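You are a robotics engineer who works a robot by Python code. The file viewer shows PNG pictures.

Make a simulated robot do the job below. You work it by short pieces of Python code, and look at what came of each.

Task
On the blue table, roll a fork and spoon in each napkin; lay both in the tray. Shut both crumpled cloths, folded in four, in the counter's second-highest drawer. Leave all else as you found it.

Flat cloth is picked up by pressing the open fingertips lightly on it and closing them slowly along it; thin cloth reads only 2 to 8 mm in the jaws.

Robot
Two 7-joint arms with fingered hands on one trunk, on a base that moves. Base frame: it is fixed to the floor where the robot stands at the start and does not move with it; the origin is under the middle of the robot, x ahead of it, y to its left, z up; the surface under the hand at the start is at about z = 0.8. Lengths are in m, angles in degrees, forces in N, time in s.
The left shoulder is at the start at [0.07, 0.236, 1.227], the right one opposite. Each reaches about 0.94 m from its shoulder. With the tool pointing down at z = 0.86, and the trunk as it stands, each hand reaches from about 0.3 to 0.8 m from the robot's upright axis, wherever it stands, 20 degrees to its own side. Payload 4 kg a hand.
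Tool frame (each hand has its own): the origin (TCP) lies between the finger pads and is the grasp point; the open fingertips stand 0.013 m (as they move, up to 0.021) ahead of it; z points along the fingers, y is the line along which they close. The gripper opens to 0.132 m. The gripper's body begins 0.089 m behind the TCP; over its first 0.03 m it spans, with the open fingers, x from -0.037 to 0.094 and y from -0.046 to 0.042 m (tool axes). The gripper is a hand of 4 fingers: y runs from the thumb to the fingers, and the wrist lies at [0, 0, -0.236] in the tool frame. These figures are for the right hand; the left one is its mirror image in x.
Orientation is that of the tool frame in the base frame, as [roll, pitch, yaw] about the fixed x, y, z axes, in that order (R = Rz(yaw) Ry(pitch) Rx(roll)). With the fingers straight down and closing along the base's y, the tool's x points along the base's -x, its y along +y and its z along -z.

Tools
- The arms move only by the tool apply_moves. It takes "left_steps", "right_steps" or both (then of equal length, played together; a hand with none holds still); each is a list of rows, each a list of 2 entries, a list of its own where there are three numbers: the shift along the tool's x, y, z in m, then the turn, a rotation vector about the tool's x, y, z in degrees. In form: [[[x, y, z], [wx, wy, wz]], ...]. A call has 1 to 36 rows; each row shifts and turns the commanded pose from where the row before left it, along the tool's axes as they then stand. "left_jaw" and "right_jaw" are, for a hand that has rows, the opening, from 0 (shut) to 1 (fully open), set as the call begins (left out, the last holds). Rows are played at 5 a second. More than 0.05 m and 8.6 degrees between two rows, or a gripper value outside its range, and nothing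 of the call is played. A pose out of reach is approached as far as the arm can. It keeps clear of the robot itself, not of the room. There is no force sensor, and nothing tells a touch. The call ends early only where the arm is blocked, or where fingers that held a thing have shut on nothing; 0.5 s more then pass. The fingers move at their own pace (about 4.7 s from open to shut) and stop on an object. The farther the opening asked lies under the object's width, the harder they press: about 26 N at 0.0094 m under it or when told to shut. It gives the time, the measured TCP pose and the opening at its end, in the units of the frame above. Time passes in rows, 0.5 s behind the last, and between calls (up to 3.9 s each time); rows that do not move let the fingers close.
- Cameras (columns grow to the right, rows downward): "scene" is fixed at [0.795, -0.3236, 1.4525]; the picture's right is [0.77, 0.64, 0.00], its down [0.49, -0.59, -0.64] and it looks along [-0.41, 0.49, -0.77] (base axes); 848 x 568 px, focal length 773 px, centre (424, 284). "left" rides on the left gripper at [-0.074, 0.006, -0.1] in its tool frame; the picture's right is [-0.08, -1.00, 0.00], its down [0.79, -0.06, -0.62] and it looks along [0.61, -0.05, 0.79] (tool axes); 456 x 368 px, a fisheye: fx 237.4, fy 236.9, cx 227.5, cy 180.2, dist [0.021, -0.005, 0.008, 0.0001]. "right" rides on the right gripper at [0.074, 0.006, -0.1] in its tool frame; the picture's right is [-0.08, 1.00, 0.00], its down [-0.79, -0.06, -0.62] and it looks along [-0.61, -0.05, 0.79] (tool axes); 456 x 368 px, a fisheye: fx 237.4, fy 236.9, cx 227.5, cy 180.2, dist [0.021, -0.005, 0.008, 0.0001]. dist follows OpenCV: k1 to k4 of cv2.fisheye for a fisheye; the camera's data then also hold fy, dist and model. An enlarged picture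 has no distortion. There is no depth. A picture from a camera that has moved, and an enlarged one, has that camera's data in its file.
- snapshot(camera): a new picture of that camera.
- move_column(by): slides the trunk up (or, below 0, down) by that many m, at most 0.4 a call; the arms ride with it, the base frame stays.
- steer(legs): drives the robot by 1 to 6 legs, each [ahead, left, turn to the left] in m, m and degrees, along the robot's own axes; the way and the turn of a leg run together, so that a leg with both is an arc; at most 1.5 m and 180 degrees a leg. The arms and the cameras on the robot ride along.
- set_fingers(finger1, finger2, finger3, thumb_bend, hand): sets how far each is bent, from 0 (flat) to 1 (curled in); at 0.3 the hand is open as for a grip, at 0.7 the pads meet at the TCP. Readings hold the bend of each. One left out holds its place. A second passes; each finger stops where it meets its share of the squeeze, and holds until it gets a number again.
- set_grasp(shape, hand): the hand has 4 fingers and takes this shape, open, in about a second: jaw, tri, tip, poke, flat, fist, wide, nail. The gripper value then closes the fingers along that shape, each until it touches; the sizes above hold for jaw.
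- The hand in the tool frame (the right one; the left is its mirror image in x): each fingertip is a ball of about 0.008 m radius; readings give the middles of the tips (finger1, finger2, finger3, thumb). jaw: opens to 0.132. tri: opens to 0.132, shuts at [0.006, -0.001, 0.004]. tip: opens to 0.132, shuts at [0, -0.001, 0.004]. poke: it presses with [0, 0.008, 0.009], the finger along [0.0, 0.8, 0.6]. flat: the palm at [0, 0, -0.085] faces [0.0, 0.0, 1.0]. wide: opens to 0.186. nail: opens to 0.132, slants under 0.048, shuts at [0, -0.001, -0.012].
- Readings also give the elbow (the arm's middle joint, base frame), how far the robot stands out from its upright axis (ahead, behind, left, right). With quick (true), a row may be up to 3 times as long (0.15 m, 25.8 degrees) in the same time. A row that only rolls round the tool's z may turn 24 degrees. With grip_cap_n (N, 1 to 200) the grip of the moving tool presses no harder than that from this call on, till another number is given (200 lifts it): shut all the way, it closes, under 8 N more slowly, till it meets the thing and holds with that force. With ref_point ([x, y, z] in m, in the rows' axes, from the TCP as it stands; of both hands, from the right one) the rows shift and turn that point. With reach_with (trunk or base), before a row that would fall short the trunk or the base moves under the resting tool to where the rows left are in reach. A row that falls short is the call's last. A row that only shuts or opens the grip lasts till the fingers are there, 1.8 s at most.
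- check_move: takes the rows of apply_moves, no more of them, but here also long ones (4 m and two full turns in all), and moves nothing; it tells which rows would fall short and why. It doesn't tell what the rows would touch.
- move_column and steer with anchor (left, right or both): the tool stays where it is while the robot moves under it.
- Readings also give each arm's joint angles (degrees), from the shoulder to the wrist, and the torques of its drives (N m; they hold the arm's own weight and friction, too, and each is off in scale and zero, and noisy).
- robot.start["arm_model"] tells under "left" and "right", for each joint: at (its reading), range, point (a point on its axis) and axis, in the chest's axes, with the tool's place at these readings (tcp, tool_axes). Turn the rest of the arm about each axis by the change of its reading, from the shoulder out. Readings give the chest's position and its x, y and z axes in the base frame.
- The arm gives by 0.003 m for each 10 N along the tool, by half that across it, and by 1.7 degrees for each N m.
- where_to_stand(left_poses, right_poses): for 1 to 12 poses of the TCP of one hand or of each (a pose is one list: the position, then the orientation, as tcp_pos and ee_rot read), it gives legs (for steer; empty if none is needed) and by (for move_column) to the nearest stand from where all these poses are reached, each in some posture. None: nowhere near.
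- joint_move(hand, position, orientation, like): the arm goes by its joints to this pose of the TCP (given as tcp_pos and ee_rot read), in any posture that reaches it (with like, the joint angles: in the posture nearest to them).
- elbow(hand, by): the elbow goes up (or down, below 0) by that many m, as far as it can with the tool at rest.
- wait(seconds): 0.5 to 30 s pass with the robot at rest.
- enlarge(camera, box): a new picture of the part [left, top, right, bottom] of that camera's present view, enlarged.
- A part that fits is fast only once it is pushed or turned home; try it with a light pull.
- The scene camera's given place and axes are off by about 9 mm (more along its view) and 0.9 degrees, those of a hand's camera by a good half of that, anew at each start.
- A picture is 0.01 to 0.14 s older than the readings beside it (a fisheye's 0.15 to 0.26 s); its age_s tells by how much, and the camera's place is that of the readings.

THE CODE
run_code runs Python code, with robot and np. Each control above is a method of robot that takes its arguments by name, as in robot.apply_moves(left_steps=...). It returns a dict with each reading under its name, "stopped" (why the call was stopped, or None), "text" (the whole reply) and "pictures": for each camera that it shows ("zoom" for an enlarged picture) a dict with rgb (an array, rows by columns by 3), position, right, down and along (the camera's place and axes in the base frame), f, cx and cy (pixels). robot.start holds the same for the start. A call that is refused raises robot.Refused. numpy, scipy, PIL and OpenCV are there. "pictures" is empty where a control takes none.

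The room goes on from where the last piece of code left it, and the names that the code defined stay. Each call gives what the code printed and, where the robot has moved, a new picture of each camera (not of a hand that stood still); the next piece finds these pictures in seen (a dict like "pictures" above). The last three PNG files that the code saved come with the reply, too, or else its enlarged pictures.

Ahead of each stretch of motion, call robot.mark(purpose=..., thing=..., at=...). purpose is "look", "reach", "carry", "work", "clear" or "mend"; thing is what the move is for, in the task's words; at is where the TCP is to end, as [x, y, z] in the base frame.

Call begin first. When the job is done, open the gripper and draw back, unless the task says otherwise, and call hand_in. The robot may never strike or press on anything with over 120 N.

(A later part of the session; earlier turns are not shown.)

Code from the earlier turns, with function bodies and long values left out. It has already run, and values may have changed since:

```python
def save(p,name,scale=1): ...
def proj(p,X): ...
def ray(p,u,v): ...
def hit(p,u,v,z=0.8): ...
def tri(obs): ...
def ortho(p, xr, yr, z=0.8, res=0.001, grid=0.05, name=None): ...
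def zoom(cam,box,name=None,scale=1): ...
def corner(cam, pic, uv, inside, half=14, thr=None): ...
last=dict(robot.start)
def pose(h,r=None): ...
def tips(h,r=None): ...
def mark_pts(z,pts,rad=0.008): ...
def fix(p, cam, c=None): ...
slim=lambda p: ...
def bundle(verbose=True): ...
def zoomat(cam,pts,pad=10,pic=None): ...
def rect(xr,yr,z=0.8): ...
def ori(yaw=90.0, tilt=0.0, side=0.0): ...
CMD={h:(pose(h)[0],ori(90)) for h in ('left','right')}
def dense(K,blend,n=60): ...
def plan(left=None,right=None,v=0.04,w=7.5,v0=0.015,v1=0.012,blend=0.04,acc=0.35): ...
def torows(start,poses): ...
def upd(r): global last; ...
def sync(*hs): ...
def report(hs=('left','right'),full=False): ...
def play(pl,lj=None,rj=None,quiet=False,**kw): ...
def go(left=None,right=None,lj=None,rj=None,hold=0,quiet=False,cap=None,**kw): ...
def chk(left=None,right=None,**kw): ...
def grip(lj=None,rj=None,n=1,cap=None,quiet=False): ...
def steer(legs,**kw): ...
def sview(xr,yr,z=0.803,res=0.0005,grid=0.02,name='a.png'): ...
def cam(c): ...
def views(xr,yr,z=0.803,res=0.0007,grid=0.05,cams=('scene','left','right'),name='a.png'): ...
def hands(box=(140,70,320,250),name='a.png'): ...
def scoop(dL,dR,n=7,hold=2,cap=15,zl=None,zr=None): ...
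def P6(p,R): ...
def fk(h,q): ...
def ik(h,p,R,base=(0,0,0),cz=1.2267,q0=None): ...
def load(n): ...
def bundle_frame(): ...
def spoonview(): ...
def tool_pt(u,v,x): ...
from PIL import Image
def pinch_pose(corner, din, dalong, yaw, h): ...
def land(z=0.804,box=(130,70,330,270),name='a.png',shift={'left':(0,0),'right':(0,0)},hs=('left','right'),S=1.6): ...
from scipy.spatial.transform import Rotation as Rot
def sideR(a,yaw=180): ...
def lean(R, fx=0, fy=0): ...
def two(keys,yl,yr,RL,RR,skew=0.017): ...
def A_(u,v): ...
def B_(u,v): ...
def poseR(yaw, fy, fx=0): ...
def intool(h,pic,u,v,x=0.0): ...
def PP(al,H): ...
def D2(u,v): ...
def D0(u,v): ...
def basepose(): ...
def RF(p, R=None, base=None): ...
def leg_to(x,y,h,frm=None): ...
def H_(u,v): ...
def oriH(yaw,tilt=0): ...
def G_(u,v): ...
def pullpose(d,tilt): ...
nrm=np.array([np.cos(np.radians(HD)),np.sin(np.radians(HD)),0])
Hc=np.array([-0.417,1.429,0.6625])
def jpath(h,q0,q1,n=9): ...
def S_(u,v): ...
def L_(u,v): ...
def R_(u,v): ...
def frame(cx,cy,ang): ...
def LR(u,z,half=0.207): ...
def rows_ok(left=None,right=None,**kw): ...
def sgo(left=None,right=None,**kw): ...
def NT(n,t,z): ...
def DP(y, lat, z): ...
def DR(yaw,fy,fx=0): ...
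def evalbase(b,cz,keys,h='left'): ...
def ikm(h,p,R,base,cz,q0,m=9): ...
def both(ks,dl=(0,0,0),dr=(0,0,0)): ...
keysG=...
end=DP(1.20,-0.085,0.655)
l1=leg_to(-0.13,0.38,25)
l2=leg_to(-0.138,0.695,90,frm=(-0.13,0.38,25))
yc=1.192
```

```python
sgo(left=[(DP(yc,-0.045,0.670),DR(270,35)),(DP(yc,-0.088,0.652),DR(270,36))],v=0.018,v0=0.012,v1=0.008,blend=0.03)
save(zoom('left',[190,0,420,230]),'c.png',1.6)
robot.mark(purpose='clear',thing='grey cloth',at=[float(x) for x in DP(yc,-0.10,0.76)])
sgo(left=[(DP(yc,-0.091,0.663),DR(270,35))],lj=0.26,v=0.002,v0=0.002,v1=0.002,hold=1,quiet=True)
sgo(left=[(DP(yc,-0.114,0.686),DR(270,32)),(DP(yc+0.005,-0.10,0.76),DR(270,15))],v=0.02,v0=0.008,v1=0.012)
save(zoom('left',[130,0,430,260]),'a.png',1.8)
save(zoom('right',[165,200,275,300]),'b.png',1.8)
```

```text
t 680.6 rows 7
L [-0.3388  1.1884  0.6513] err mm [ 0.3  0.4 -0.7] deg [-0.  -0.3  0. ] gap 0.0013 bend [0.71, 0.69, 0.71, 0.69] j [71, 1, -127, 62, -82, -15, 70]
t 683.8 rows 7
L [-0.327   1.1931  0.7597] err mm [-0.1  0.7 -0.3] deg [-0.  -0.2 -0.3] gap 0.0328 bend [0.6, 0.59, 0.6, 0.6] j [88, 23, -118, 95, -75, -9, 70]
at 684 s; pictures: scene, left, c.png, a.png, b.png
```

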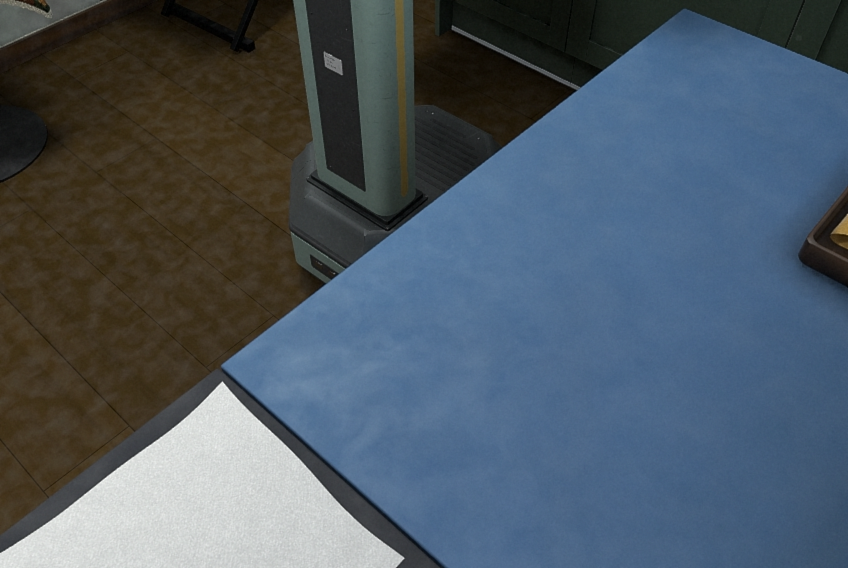

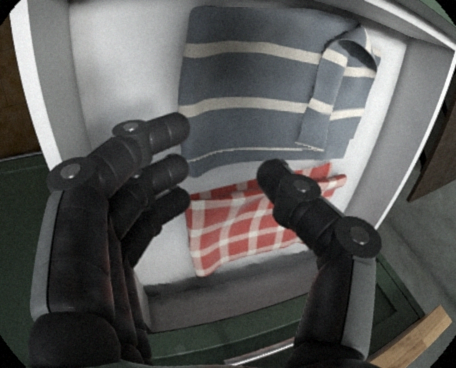

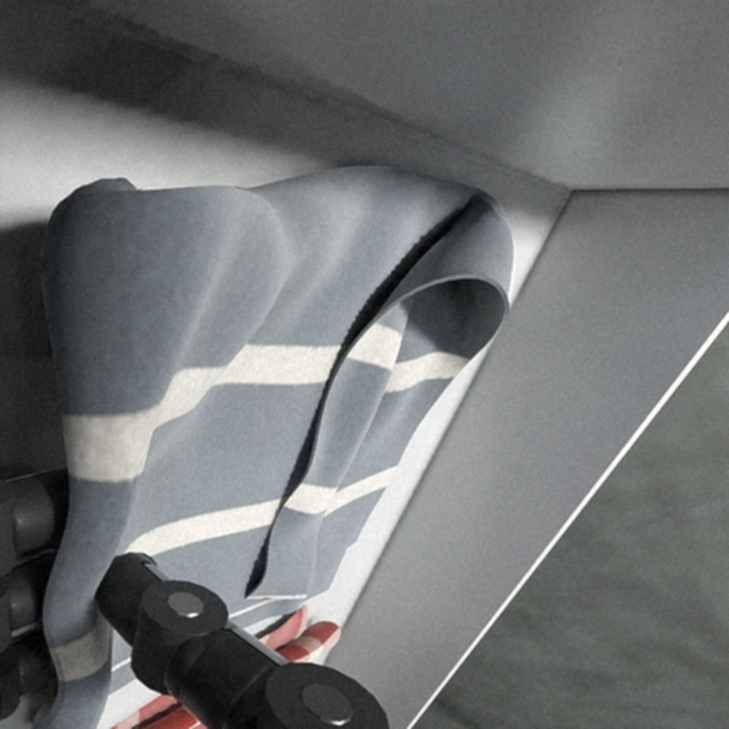

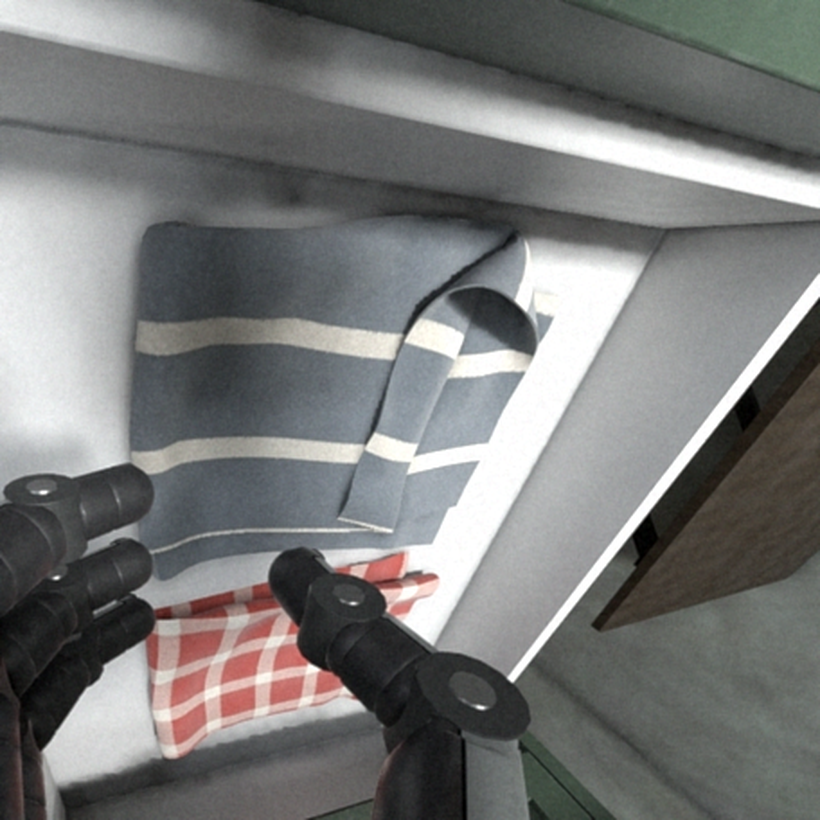

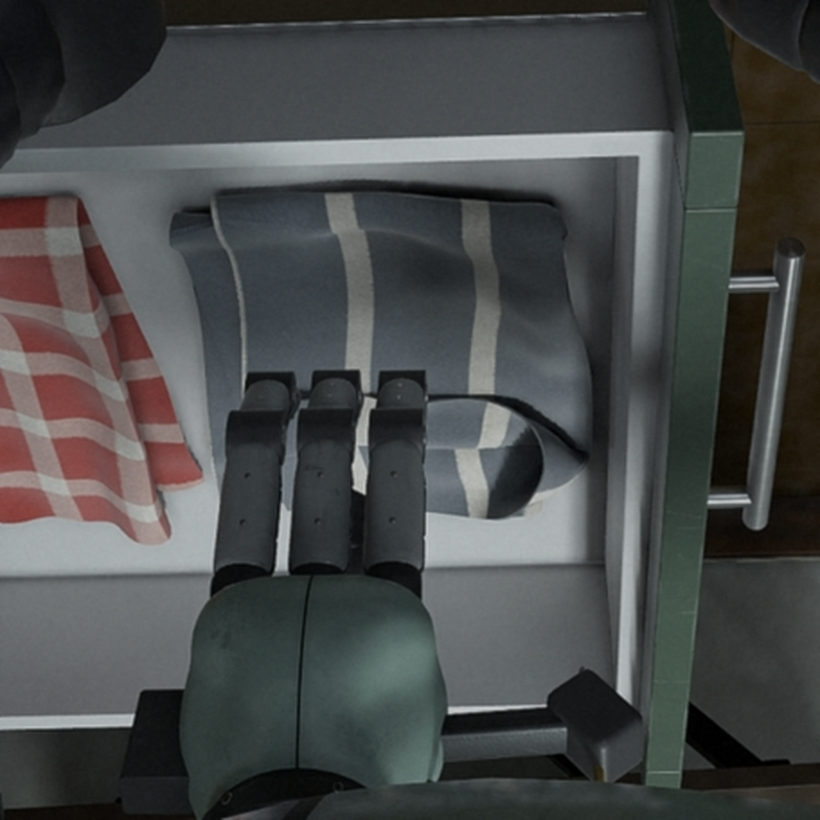

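```python
zl=zoom('left',[260,0,400,170]); zr=zoom('right',[185,235,255,280])
save(zl,'b.png',2); save(zr,'c.png',2)
Image.fromarray(np.hstack([ortho(zoom('left',[160,0,400,200]),(-0.65,-0.27),(1.06,1.34),z=0.63,res=0.0005,grid=0.05),ortho(zoom('right',[165,200,275,300]),(-0.65,-0.27),(1.06,1.34),z=0.63,res=0.0005,grid=0.05)])).save('a.png')
```

```text
at 684 s; pictures: b.png, c.png, a.png
```

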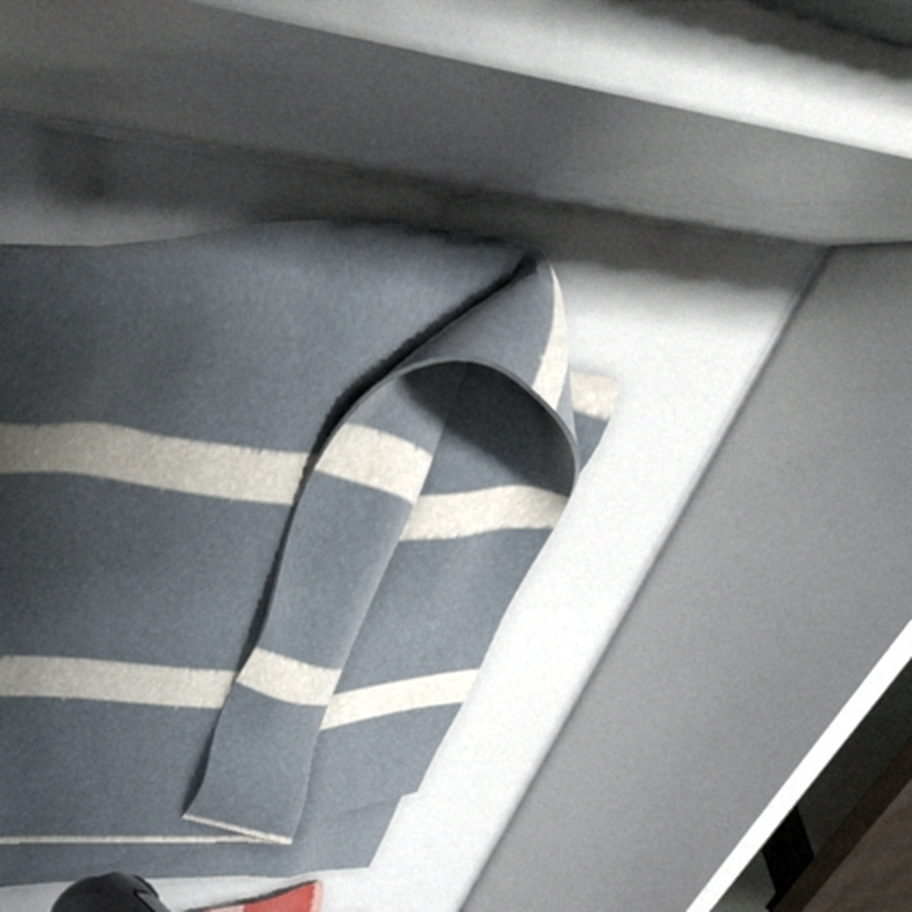

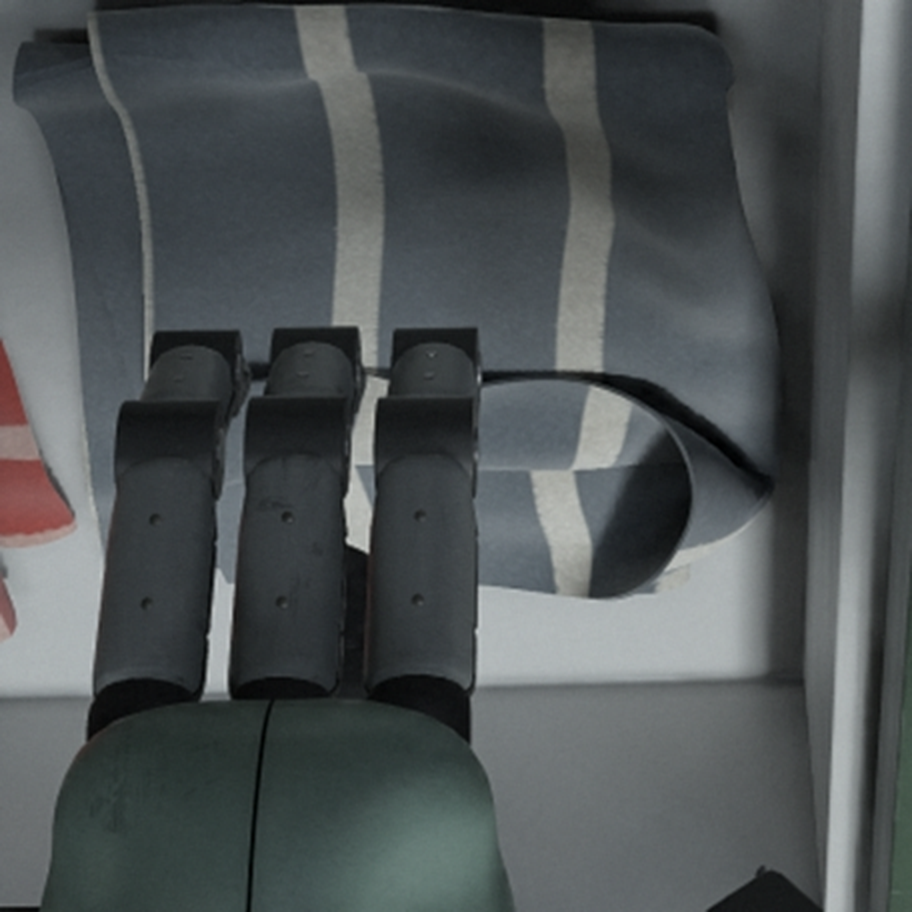

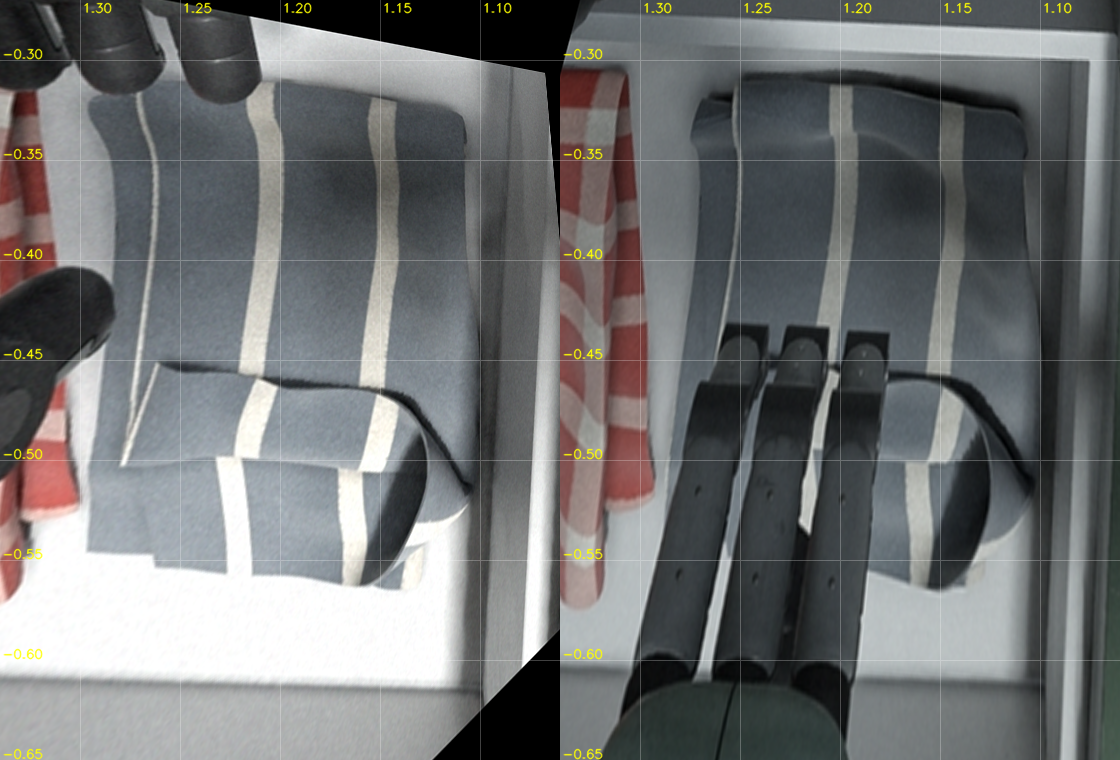

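```python
yb=1.187; Rr=DR(270,28)
robot.mark(purpose='mend',thing='grey cloth',at=[float(x) for x in DP(yb,0.148,0.659)])
sgo(left=[(DP(yb,0.01,0.70),Rr),(DP(yb,0.025,0.659),Rr)],lj=0.35,v=0.025,v1=0.006,blend=0.02,quiet=True)
report(('left',),True)
sgo(left=[(DP(yb,0.085,0.659),Rr)],v=0.012,v0=0.008,v1=0.008)
save(zoom('left',[130,0,400,240]),'a.png',1.8)
save(zoom('right',[185,235,255,295]),'b.png',1.8)
```

```text
L [-0.4521  1.1883  0.658 ] err mm [ 0.1 -0.  -1. ] deg [-0.2 -0.3  0.1] gap 0.046 bend [0.56, 0.56, 0.56, 0.56] j [78, 23, -129, 80, -69, -18, 62]
   tips [[-0.0236, 0.0306, 0.0049], [-0.0005, 0.0304, 0.0041], [0.0228, 0.0314, 0.0044], [-0.0002, -0.0326, 0.0038]] tq [20.48, 1.04, 5.21, 0.16, -1.0, -0.38, -0.16]
t 687.8 rows 6
L [-0.5122  1.191   0.6575] err mm [-0.1 -0.2 -1.5] deg [-0.2 -0.5  0. ] gap 0.046 bend [0.56, 0.56, 0.56, 0.56] j [76, 32, -126, 80, -68, -22, 53]
at 688 s; pictures: scene, left, a.png, b.png
```

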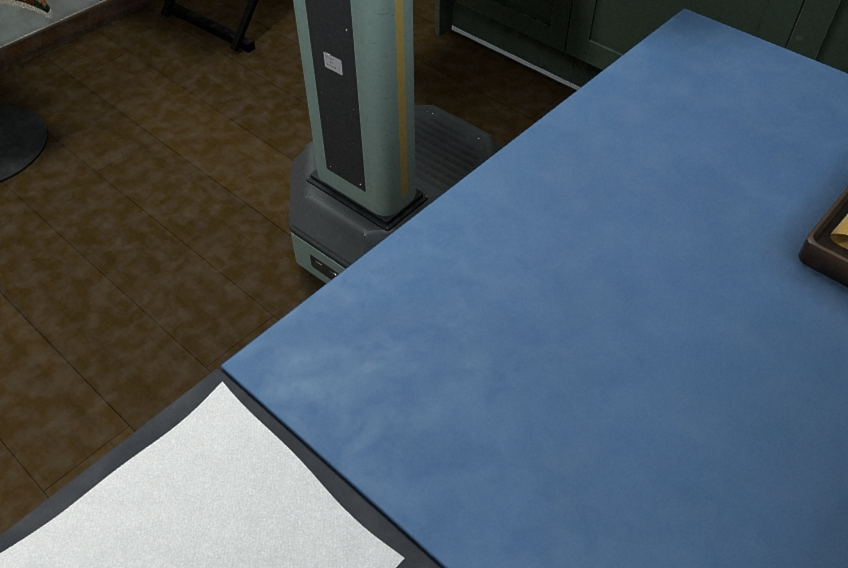

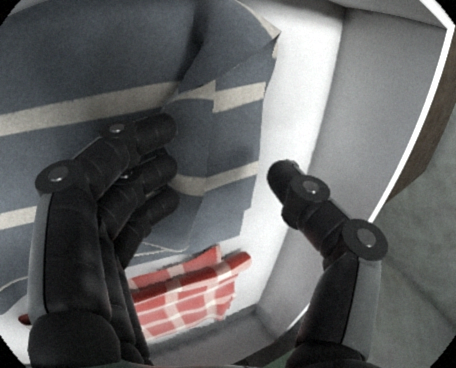

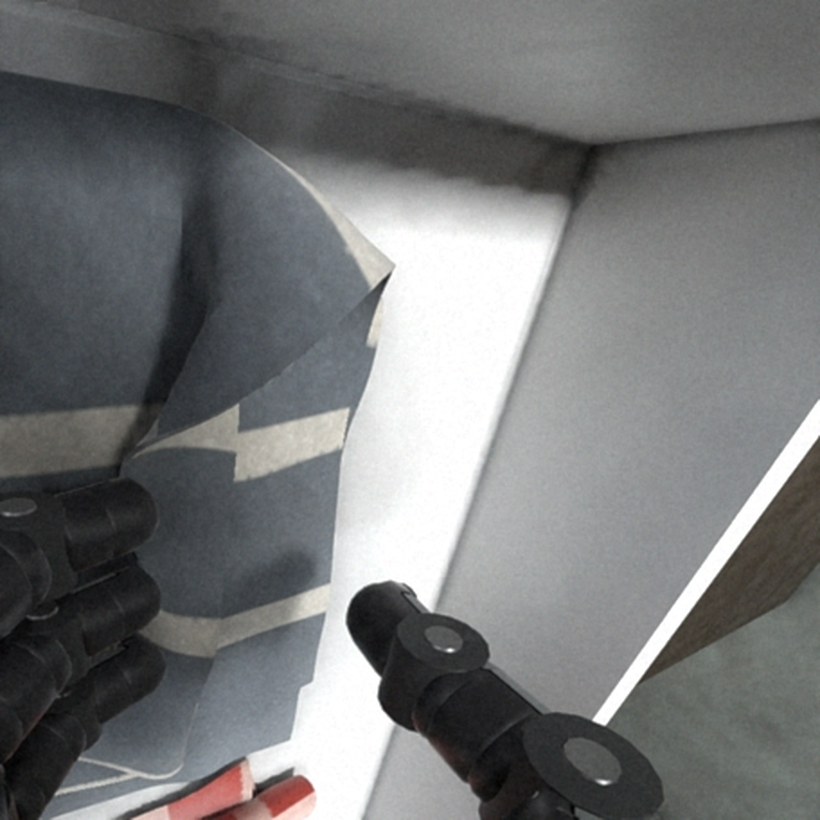

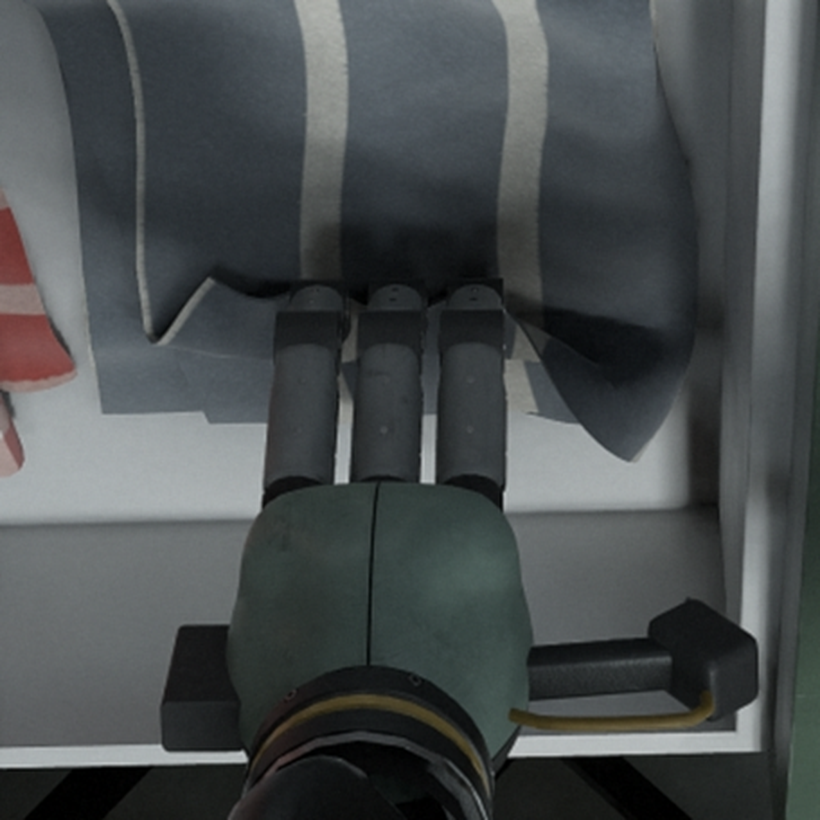

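```python
sgo(left=[(DP(yb+0.002,0.152,0.660),Rr)],v=0.012,v0=0.008,v1=0.006)
save(zoom('right',[185,235,255,295]),'b.png',1.8)
save(zoom('left',[100,0,370,270]),'a.png',1.8)
```

```text
t 689.9 rows 7
L [-0.5793  1.197   0.6586] err mm [-0.3  0.7 -1.4] deg [ 0.1 -0.2 -0. ] gap 0.046 bend [0.56, 0.56, 0.56, 0.56] j [76, 40, -124, 77, -64, -24, 42]
at 690 s; pictures: scene, left, b.png, a.png
```

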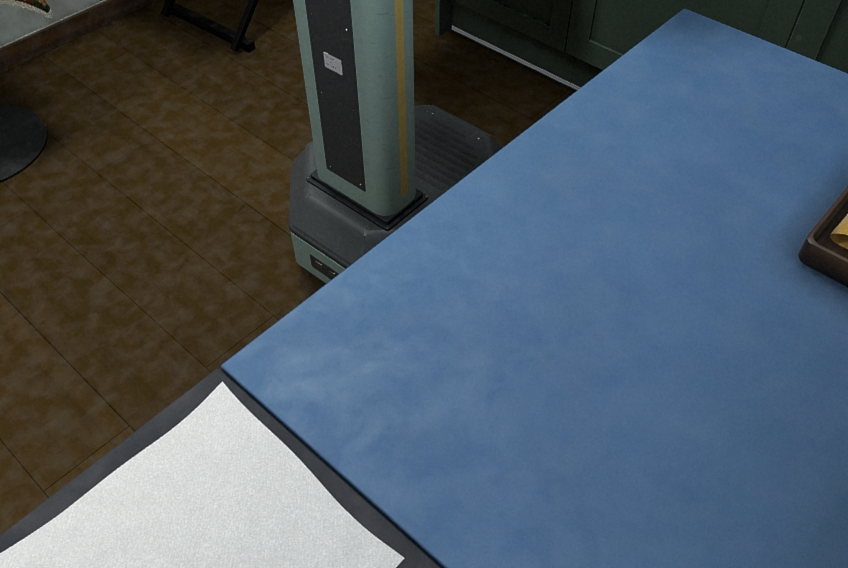

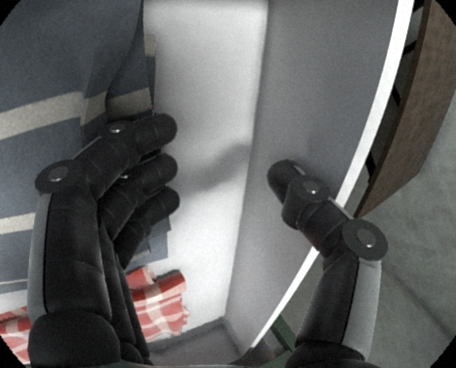

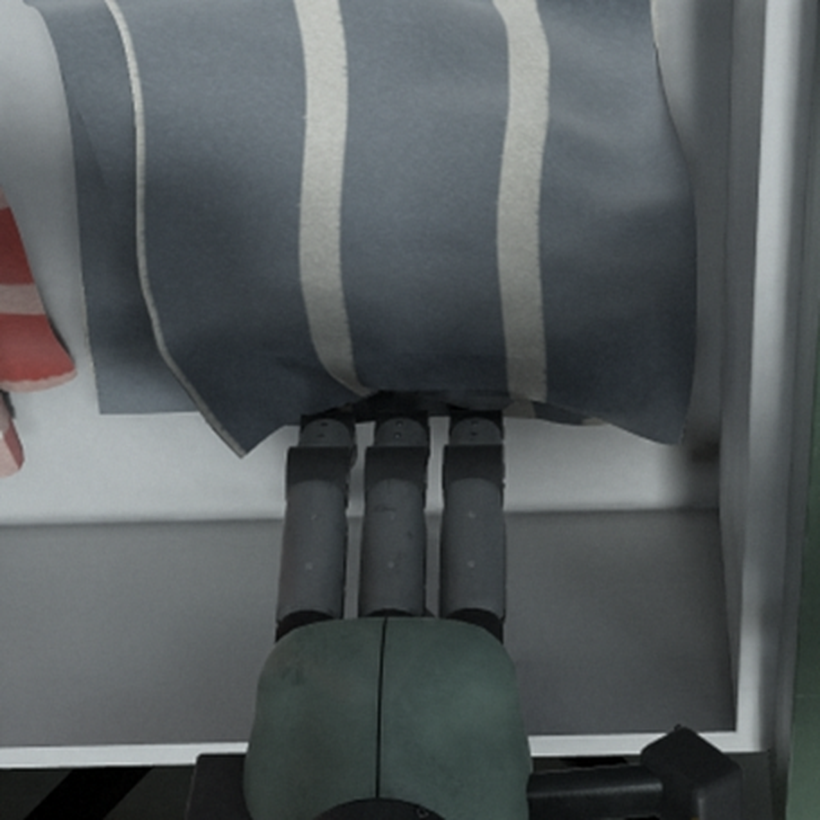

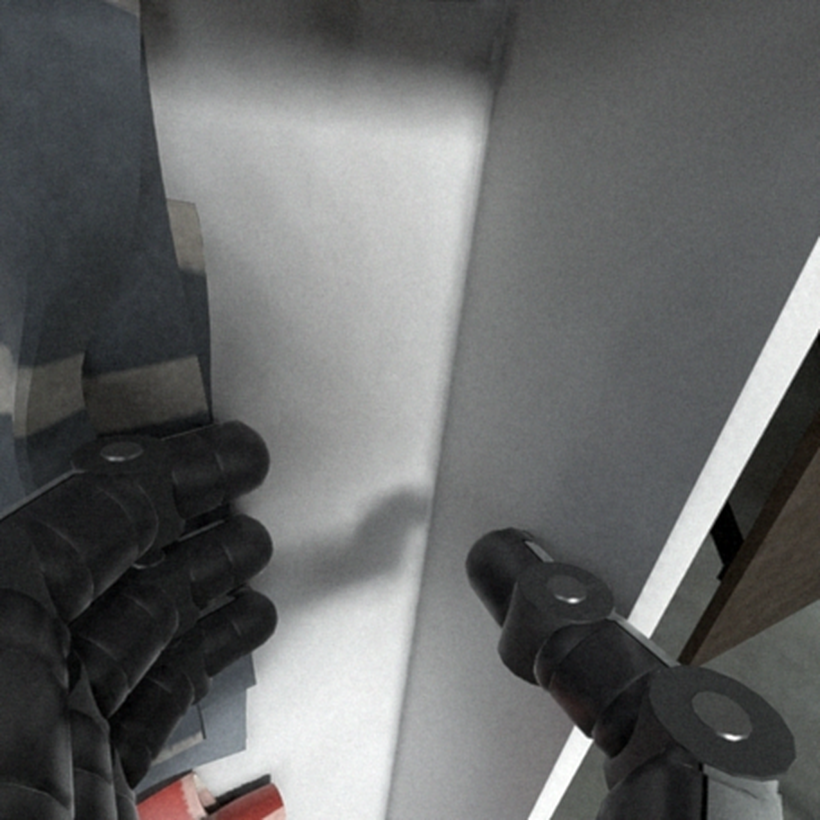

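```python
robot.mark(purpose='clear',thing='grey cloth',at=[float(x) for x in DP(yb,0.10,0.76)])
sgo(left=[(DP(yb+0.002,0.153,0.715),DR(270,24)),(DP(yb+0.002,0.09,0.76),DR(270,12))],v=0.025,v0=0.008,v1=0.012,blend=0.02)
save(zoom('right',[175,210,265,295]),'b.png',1.8)
save(zoom('left',[60,0,370,240]),'a.png',1.8)
```

```text
t 692.0 rows 8
L [-0.5177  1.1937  0.7588] err mm [-0.7  0.3 -1.2] deg [-0.1  0.1 -0.1] gap 0.046 bend [0.56, 0.56, 0.56, 0.56] j [88, 51, -117, 96, -70, -13, 43]
at 692 s; pictures: scene, left, b.png, a.png
```

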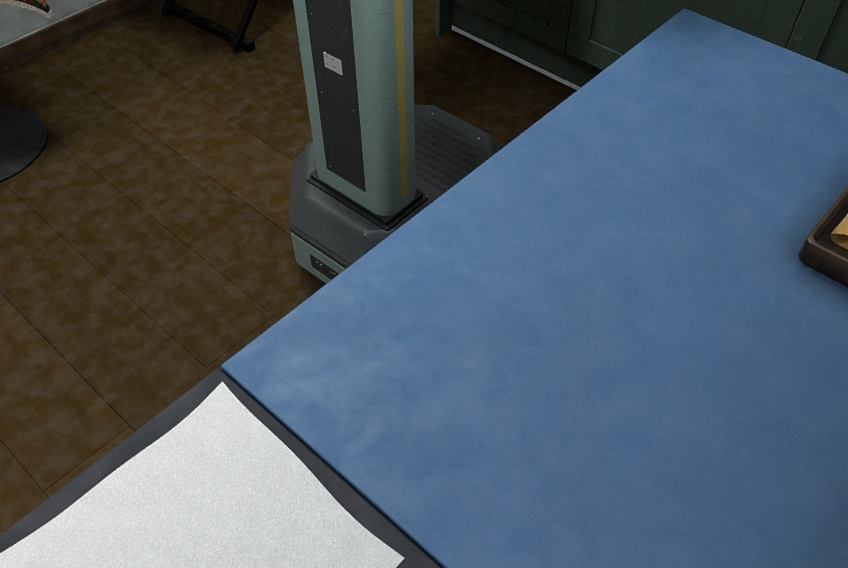

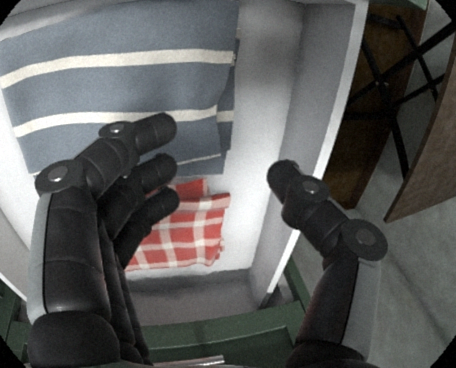

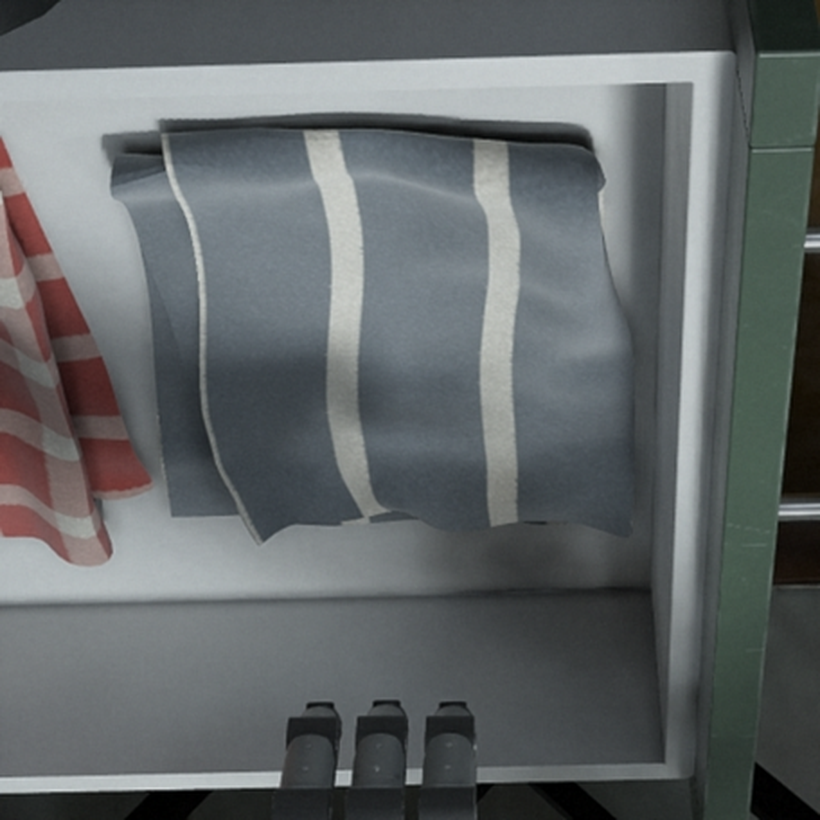

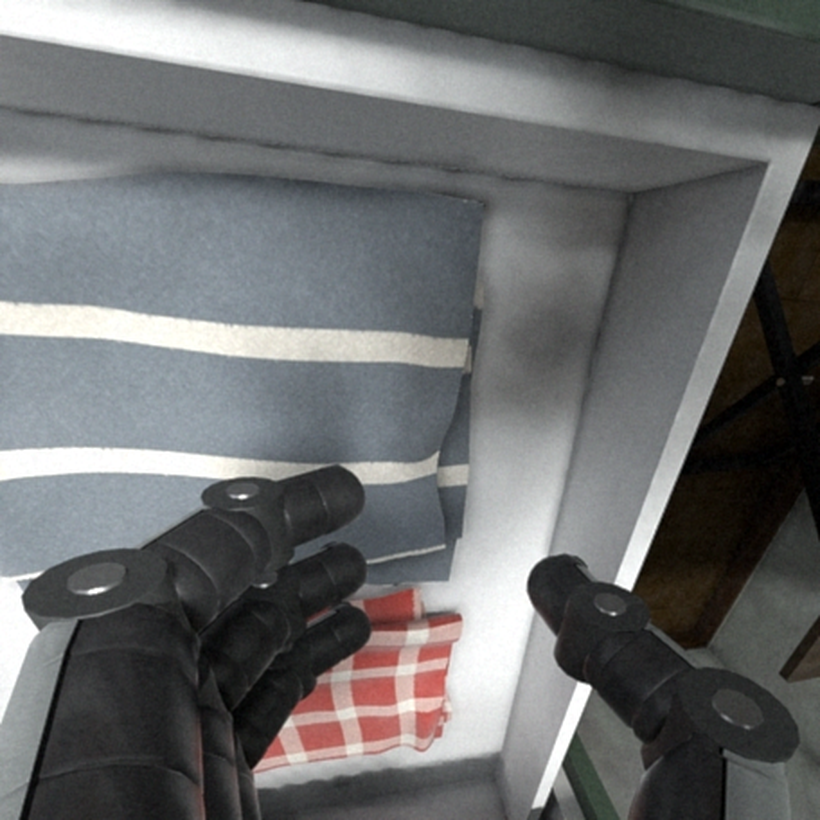

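```python
zl=zoom('left',[170,10,290,200]); zr=zoom('right',[185,240,255,285])
save(zl,'b.png',2); save(zr,'c.png',2)
Image.fromarray(np.hstack([ortho(cam('left'),(-0.65,-0.27),(1.06,1.52),z=0.628,res=0.0007,grid=0.05),ortho(zoom('right',[135,200,275,300]),(-0.65,-0.27),(1.06,1.52),z=0.628,res=0.0007,grid=0.05)])).save('a.png')
```

```text
at 692 s; pictures: b.png, c.png, a.png
```

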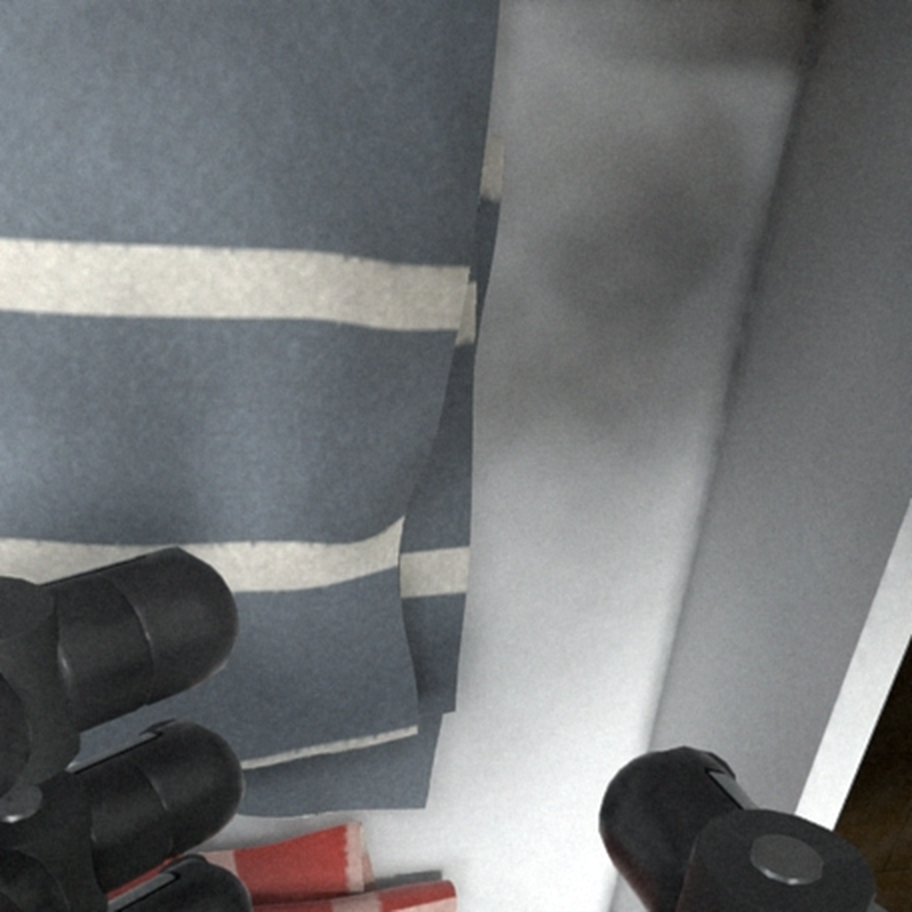

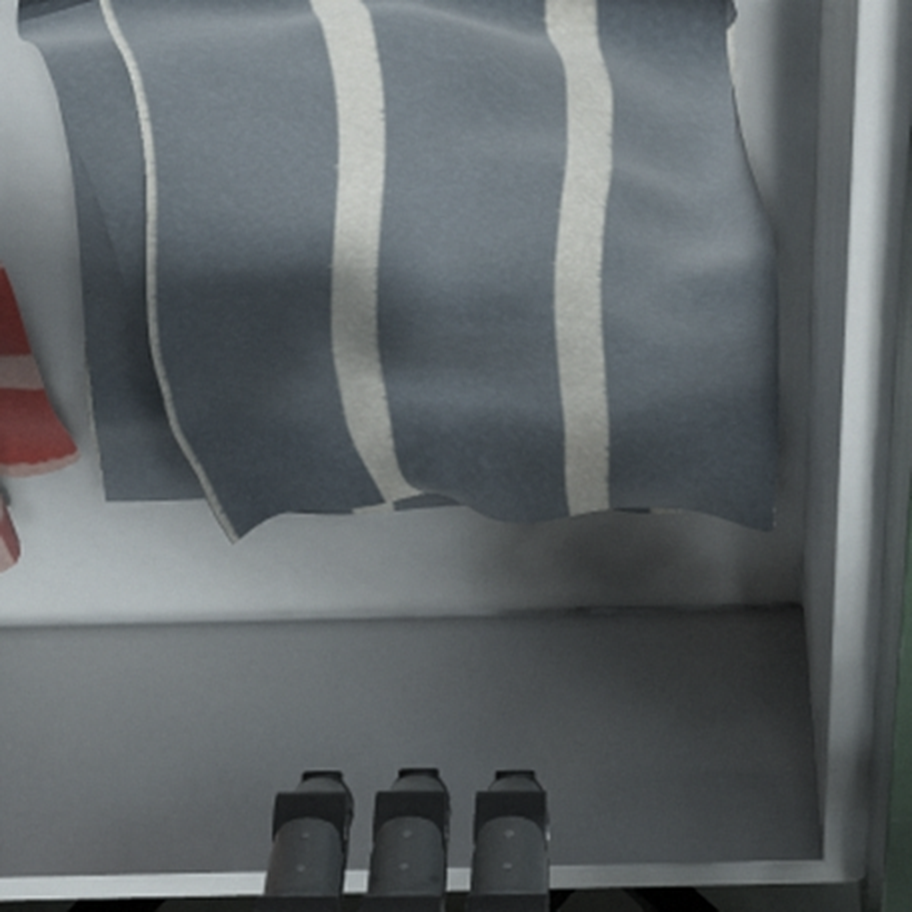

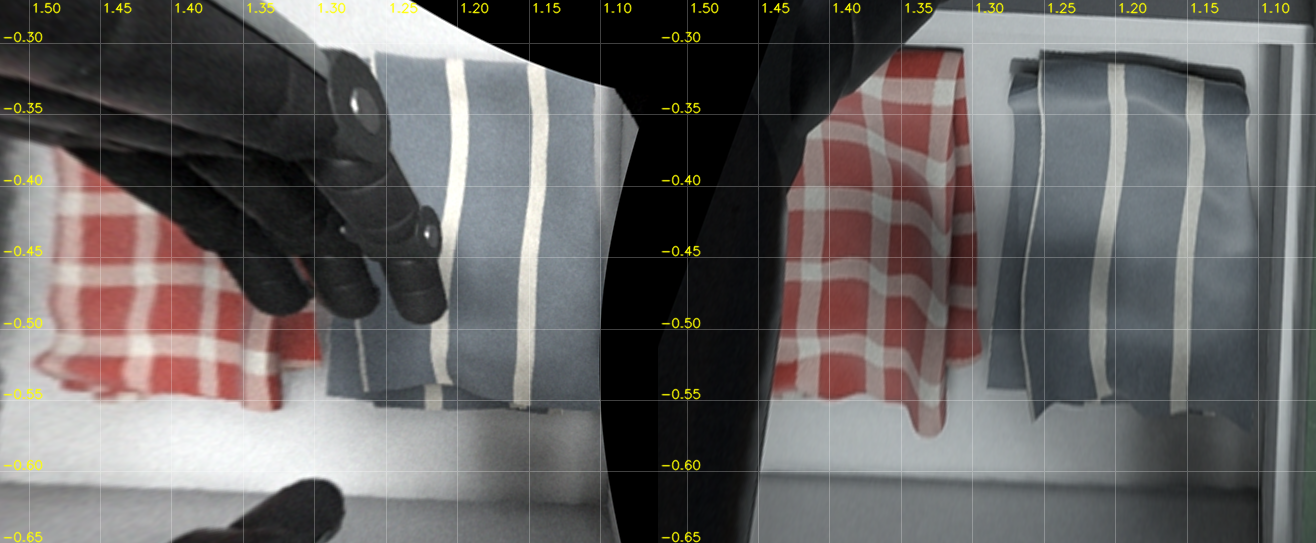

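```python
zr=zoom('right',[235,215,295,280]); save(zr,'b.png',1.5)
Image.fromarray(ortho(zr,(-0.58,-0.27),(0.96,1.12),z=0.6625,res=0.0005,grid=0.02)).save('a.png')
print('expected bar',Hc-0.41*nrm)
def pre(d,tilt,back):
    p,R=pullpose(d,tilt); return (p-back*R.apply([0,0,1]),R)
app=[([-0.50,1.10,0.81],oriH(230,15)),([-0.45,0.985,0.765],oriH(186,34)),pre(0.41,38,0.045),pullpose(0.41,38)]
push=[pullpose(0.30,42),pullpose(0.15,50),pullpose(0.0,56)]
print(rows_ok(left=app)); chk(left=app+push,w=8.4,v=0.045)
q=None
for p,R in app+push:
    e,q=ikm('left',p,R,tuple(last['robot x, y, heading']),1.2267,q,m=4); print(e,np.round(q))
```

```text
expected bar [-0.4363  1.0195  0.6625]
(True, '16 rows: every row is in reach')
24 rows: every row is in reach
left fingertips at the last pose, as now bent (base frame): [[-0.44, 1.423, 0.629], [-0.417, 1.422, 0.629], [-0.394, 1.42, 0.629], [-0.416, 1.457, 0.682]]
0.0 [  94.   67. -119.  126.  -72.  -28.   15.]
32.9 [  72.   45. -143.  140.  -80.  -92.   28.]
48.0 [  62.   36. -143.  127.  -80.  -99.   30.]
63.5 [  60.   31. -143.  120.  -80.  -96.   33.]
92.1 [  67.   24. -143.  112.  -80.  -88.   35.]
0.0 [  71.   43. -143.   90.   24.  -41.  -70.]
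0.0 [  66.   29. -134.   57.   15.  -27.  -60.]
at 692 s; pictures: scene, b.png, a.png
```

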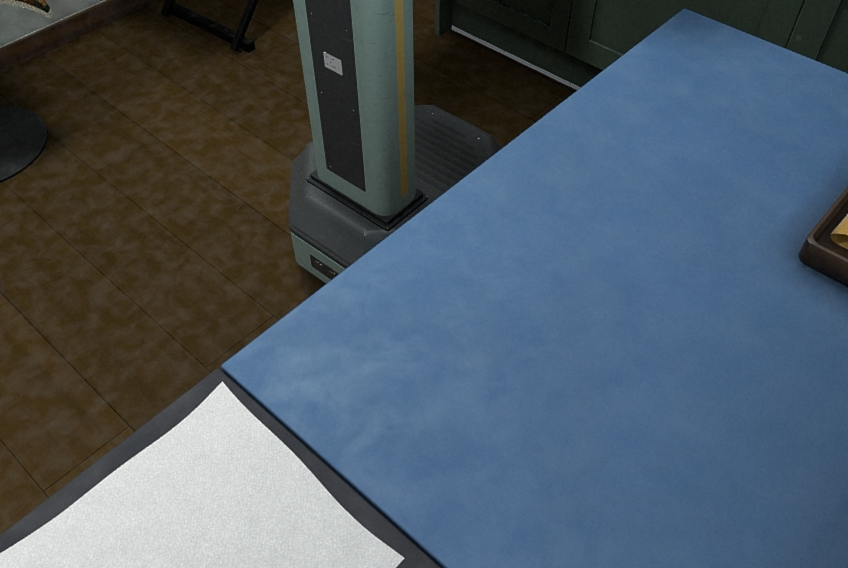

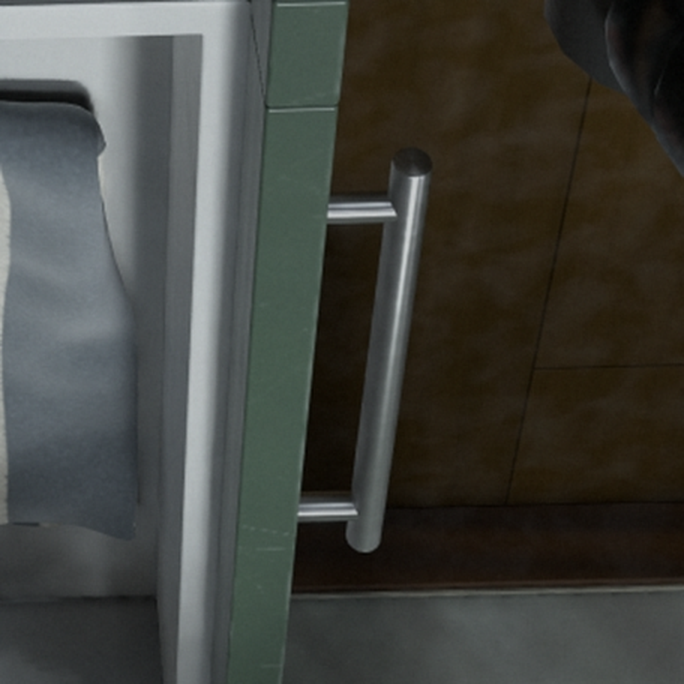

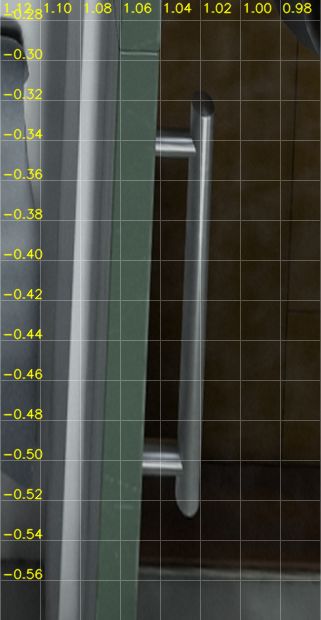

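```python
b=tuple(last['robot x, y, heading'])
def trace(keys,n=5,m=5):
    q=np.array(last['left_joint angles'],float); a=CMD['left']
    for k_ in keys:
        E=0
        for t in np.linspace(0,1,n+1)[1:]:
            p=a[0]+t*(np.array(k_[0])-a[0]); R=a[1]*Rot.from_rotvec(t*(a[1].inv()*k_[1]).as_rotvec())
            e,q2=ikm('left',p,R,b,1.2267,q,m=m); E=max(E,e); q=q2
        print(E,np.round(q)); a=(np.array(k_[0]),k_[1])
app=[([-0.50,1.14,0.79],oriH(195,22)),([-0.455,1.0,0.765],oriH(180,34)),pre(0.408,38,0.045),pullpose(0.408,38)]
trace(app+push); chk(left=app+push,w=8.4,v=0.045)
```

```text
0 [  94.   74. -126.  124.  -48.  -34.  -38.]
3.2 [  64.   88. -142.  139.   32.  -45. -114.]
0 [  48.   68. -141.  126.   58.  -44. -120.]
0 [  49.   64. -139.  118.   50.  -45. -110.]
0 [  57.   60. -132.  110.   32.  -45.  -95.]
0 [  59.   49. -124.   90.   21.  -38.  -83.]
0 [  58.   33. -117.   58.   14.  -24.  -75.]
26 rows: every row is in reach
left fingertips at the last pose, as now bent (base frame): [[-0.44, 1.423, 0.629], [-0.417, 1.422, 0.629], [-0.394, 1.421, 0.629], [-0.416, 1.457, 0.682]]
at 692 s; pictures: scene
```

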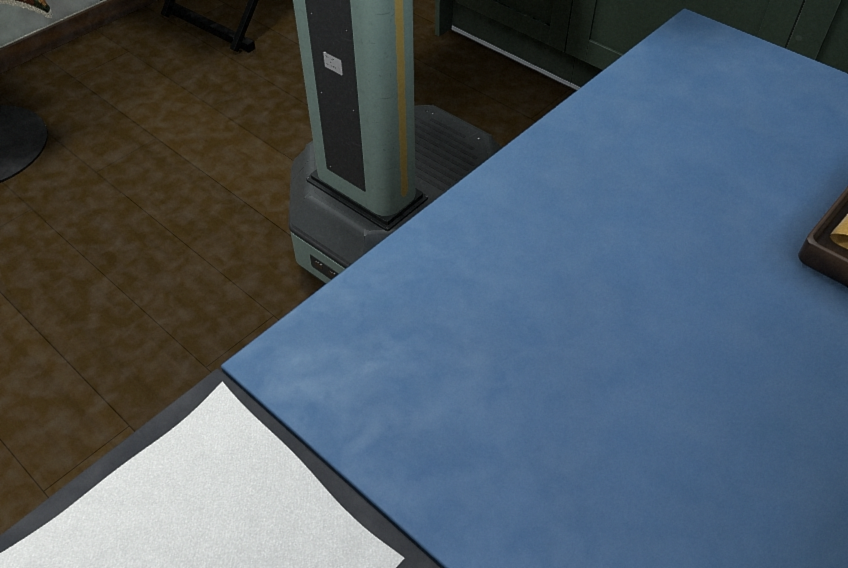

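```python
pg=pullpose(0.408,40)
robot.mark(purpose='reach',thing='drawer handle',at=[float(x) for x in pg[0]])
sgo(left=[([-0.50,1.13,0.80],oriH(195,22)),([-0.455,0.995,0.785],oriH(180,34)),pre(0.408,40,0.035)],lj=0.21,v=0.035,v1=0.008,w=8.3,blend=0.04)
report(('left',),True); print(last['left_elbow'])
save(zoom('left',[130,70,330,270]),'a.png',1.6)
save(zoom('right',[225,205,315,290]),'b.png',1.6)
```

```text
t 696.0 rows 18
L [-0.4377  1.0042  0.6829] err mm [-0.6  0.7 -1. ] deg [-0.  -0.1  0. ] gap 0.0278 bend [0.62, 0.62, 0.61, 0.62] j [30, 69, -122, 123, 57, -41, -124]
L [-0.4377  1.0042  0.6829] err mm [-0.6  0.7 -1. ] deg [-0.  -0.1  0. ] gap 0.0278 bend [0.62, 0.62, 0.61, 0.62] j [30, 69, -122, 123, 57, -41, -124]
   tips [[-0.0229, 0.0222, 0.005], [0.0002, 0.0219, 0.0052], [0.0226, 0.0218, 0.0047], [0.0002, -0.023, 0.0039]] tq [3.39, 10.84, 1.64, 5.28, 0.96, 0.19, -0.03]
[-0.6839, 0.83, 1.092]
at 696 s; pictures: scene, left, a.png, b.png
```

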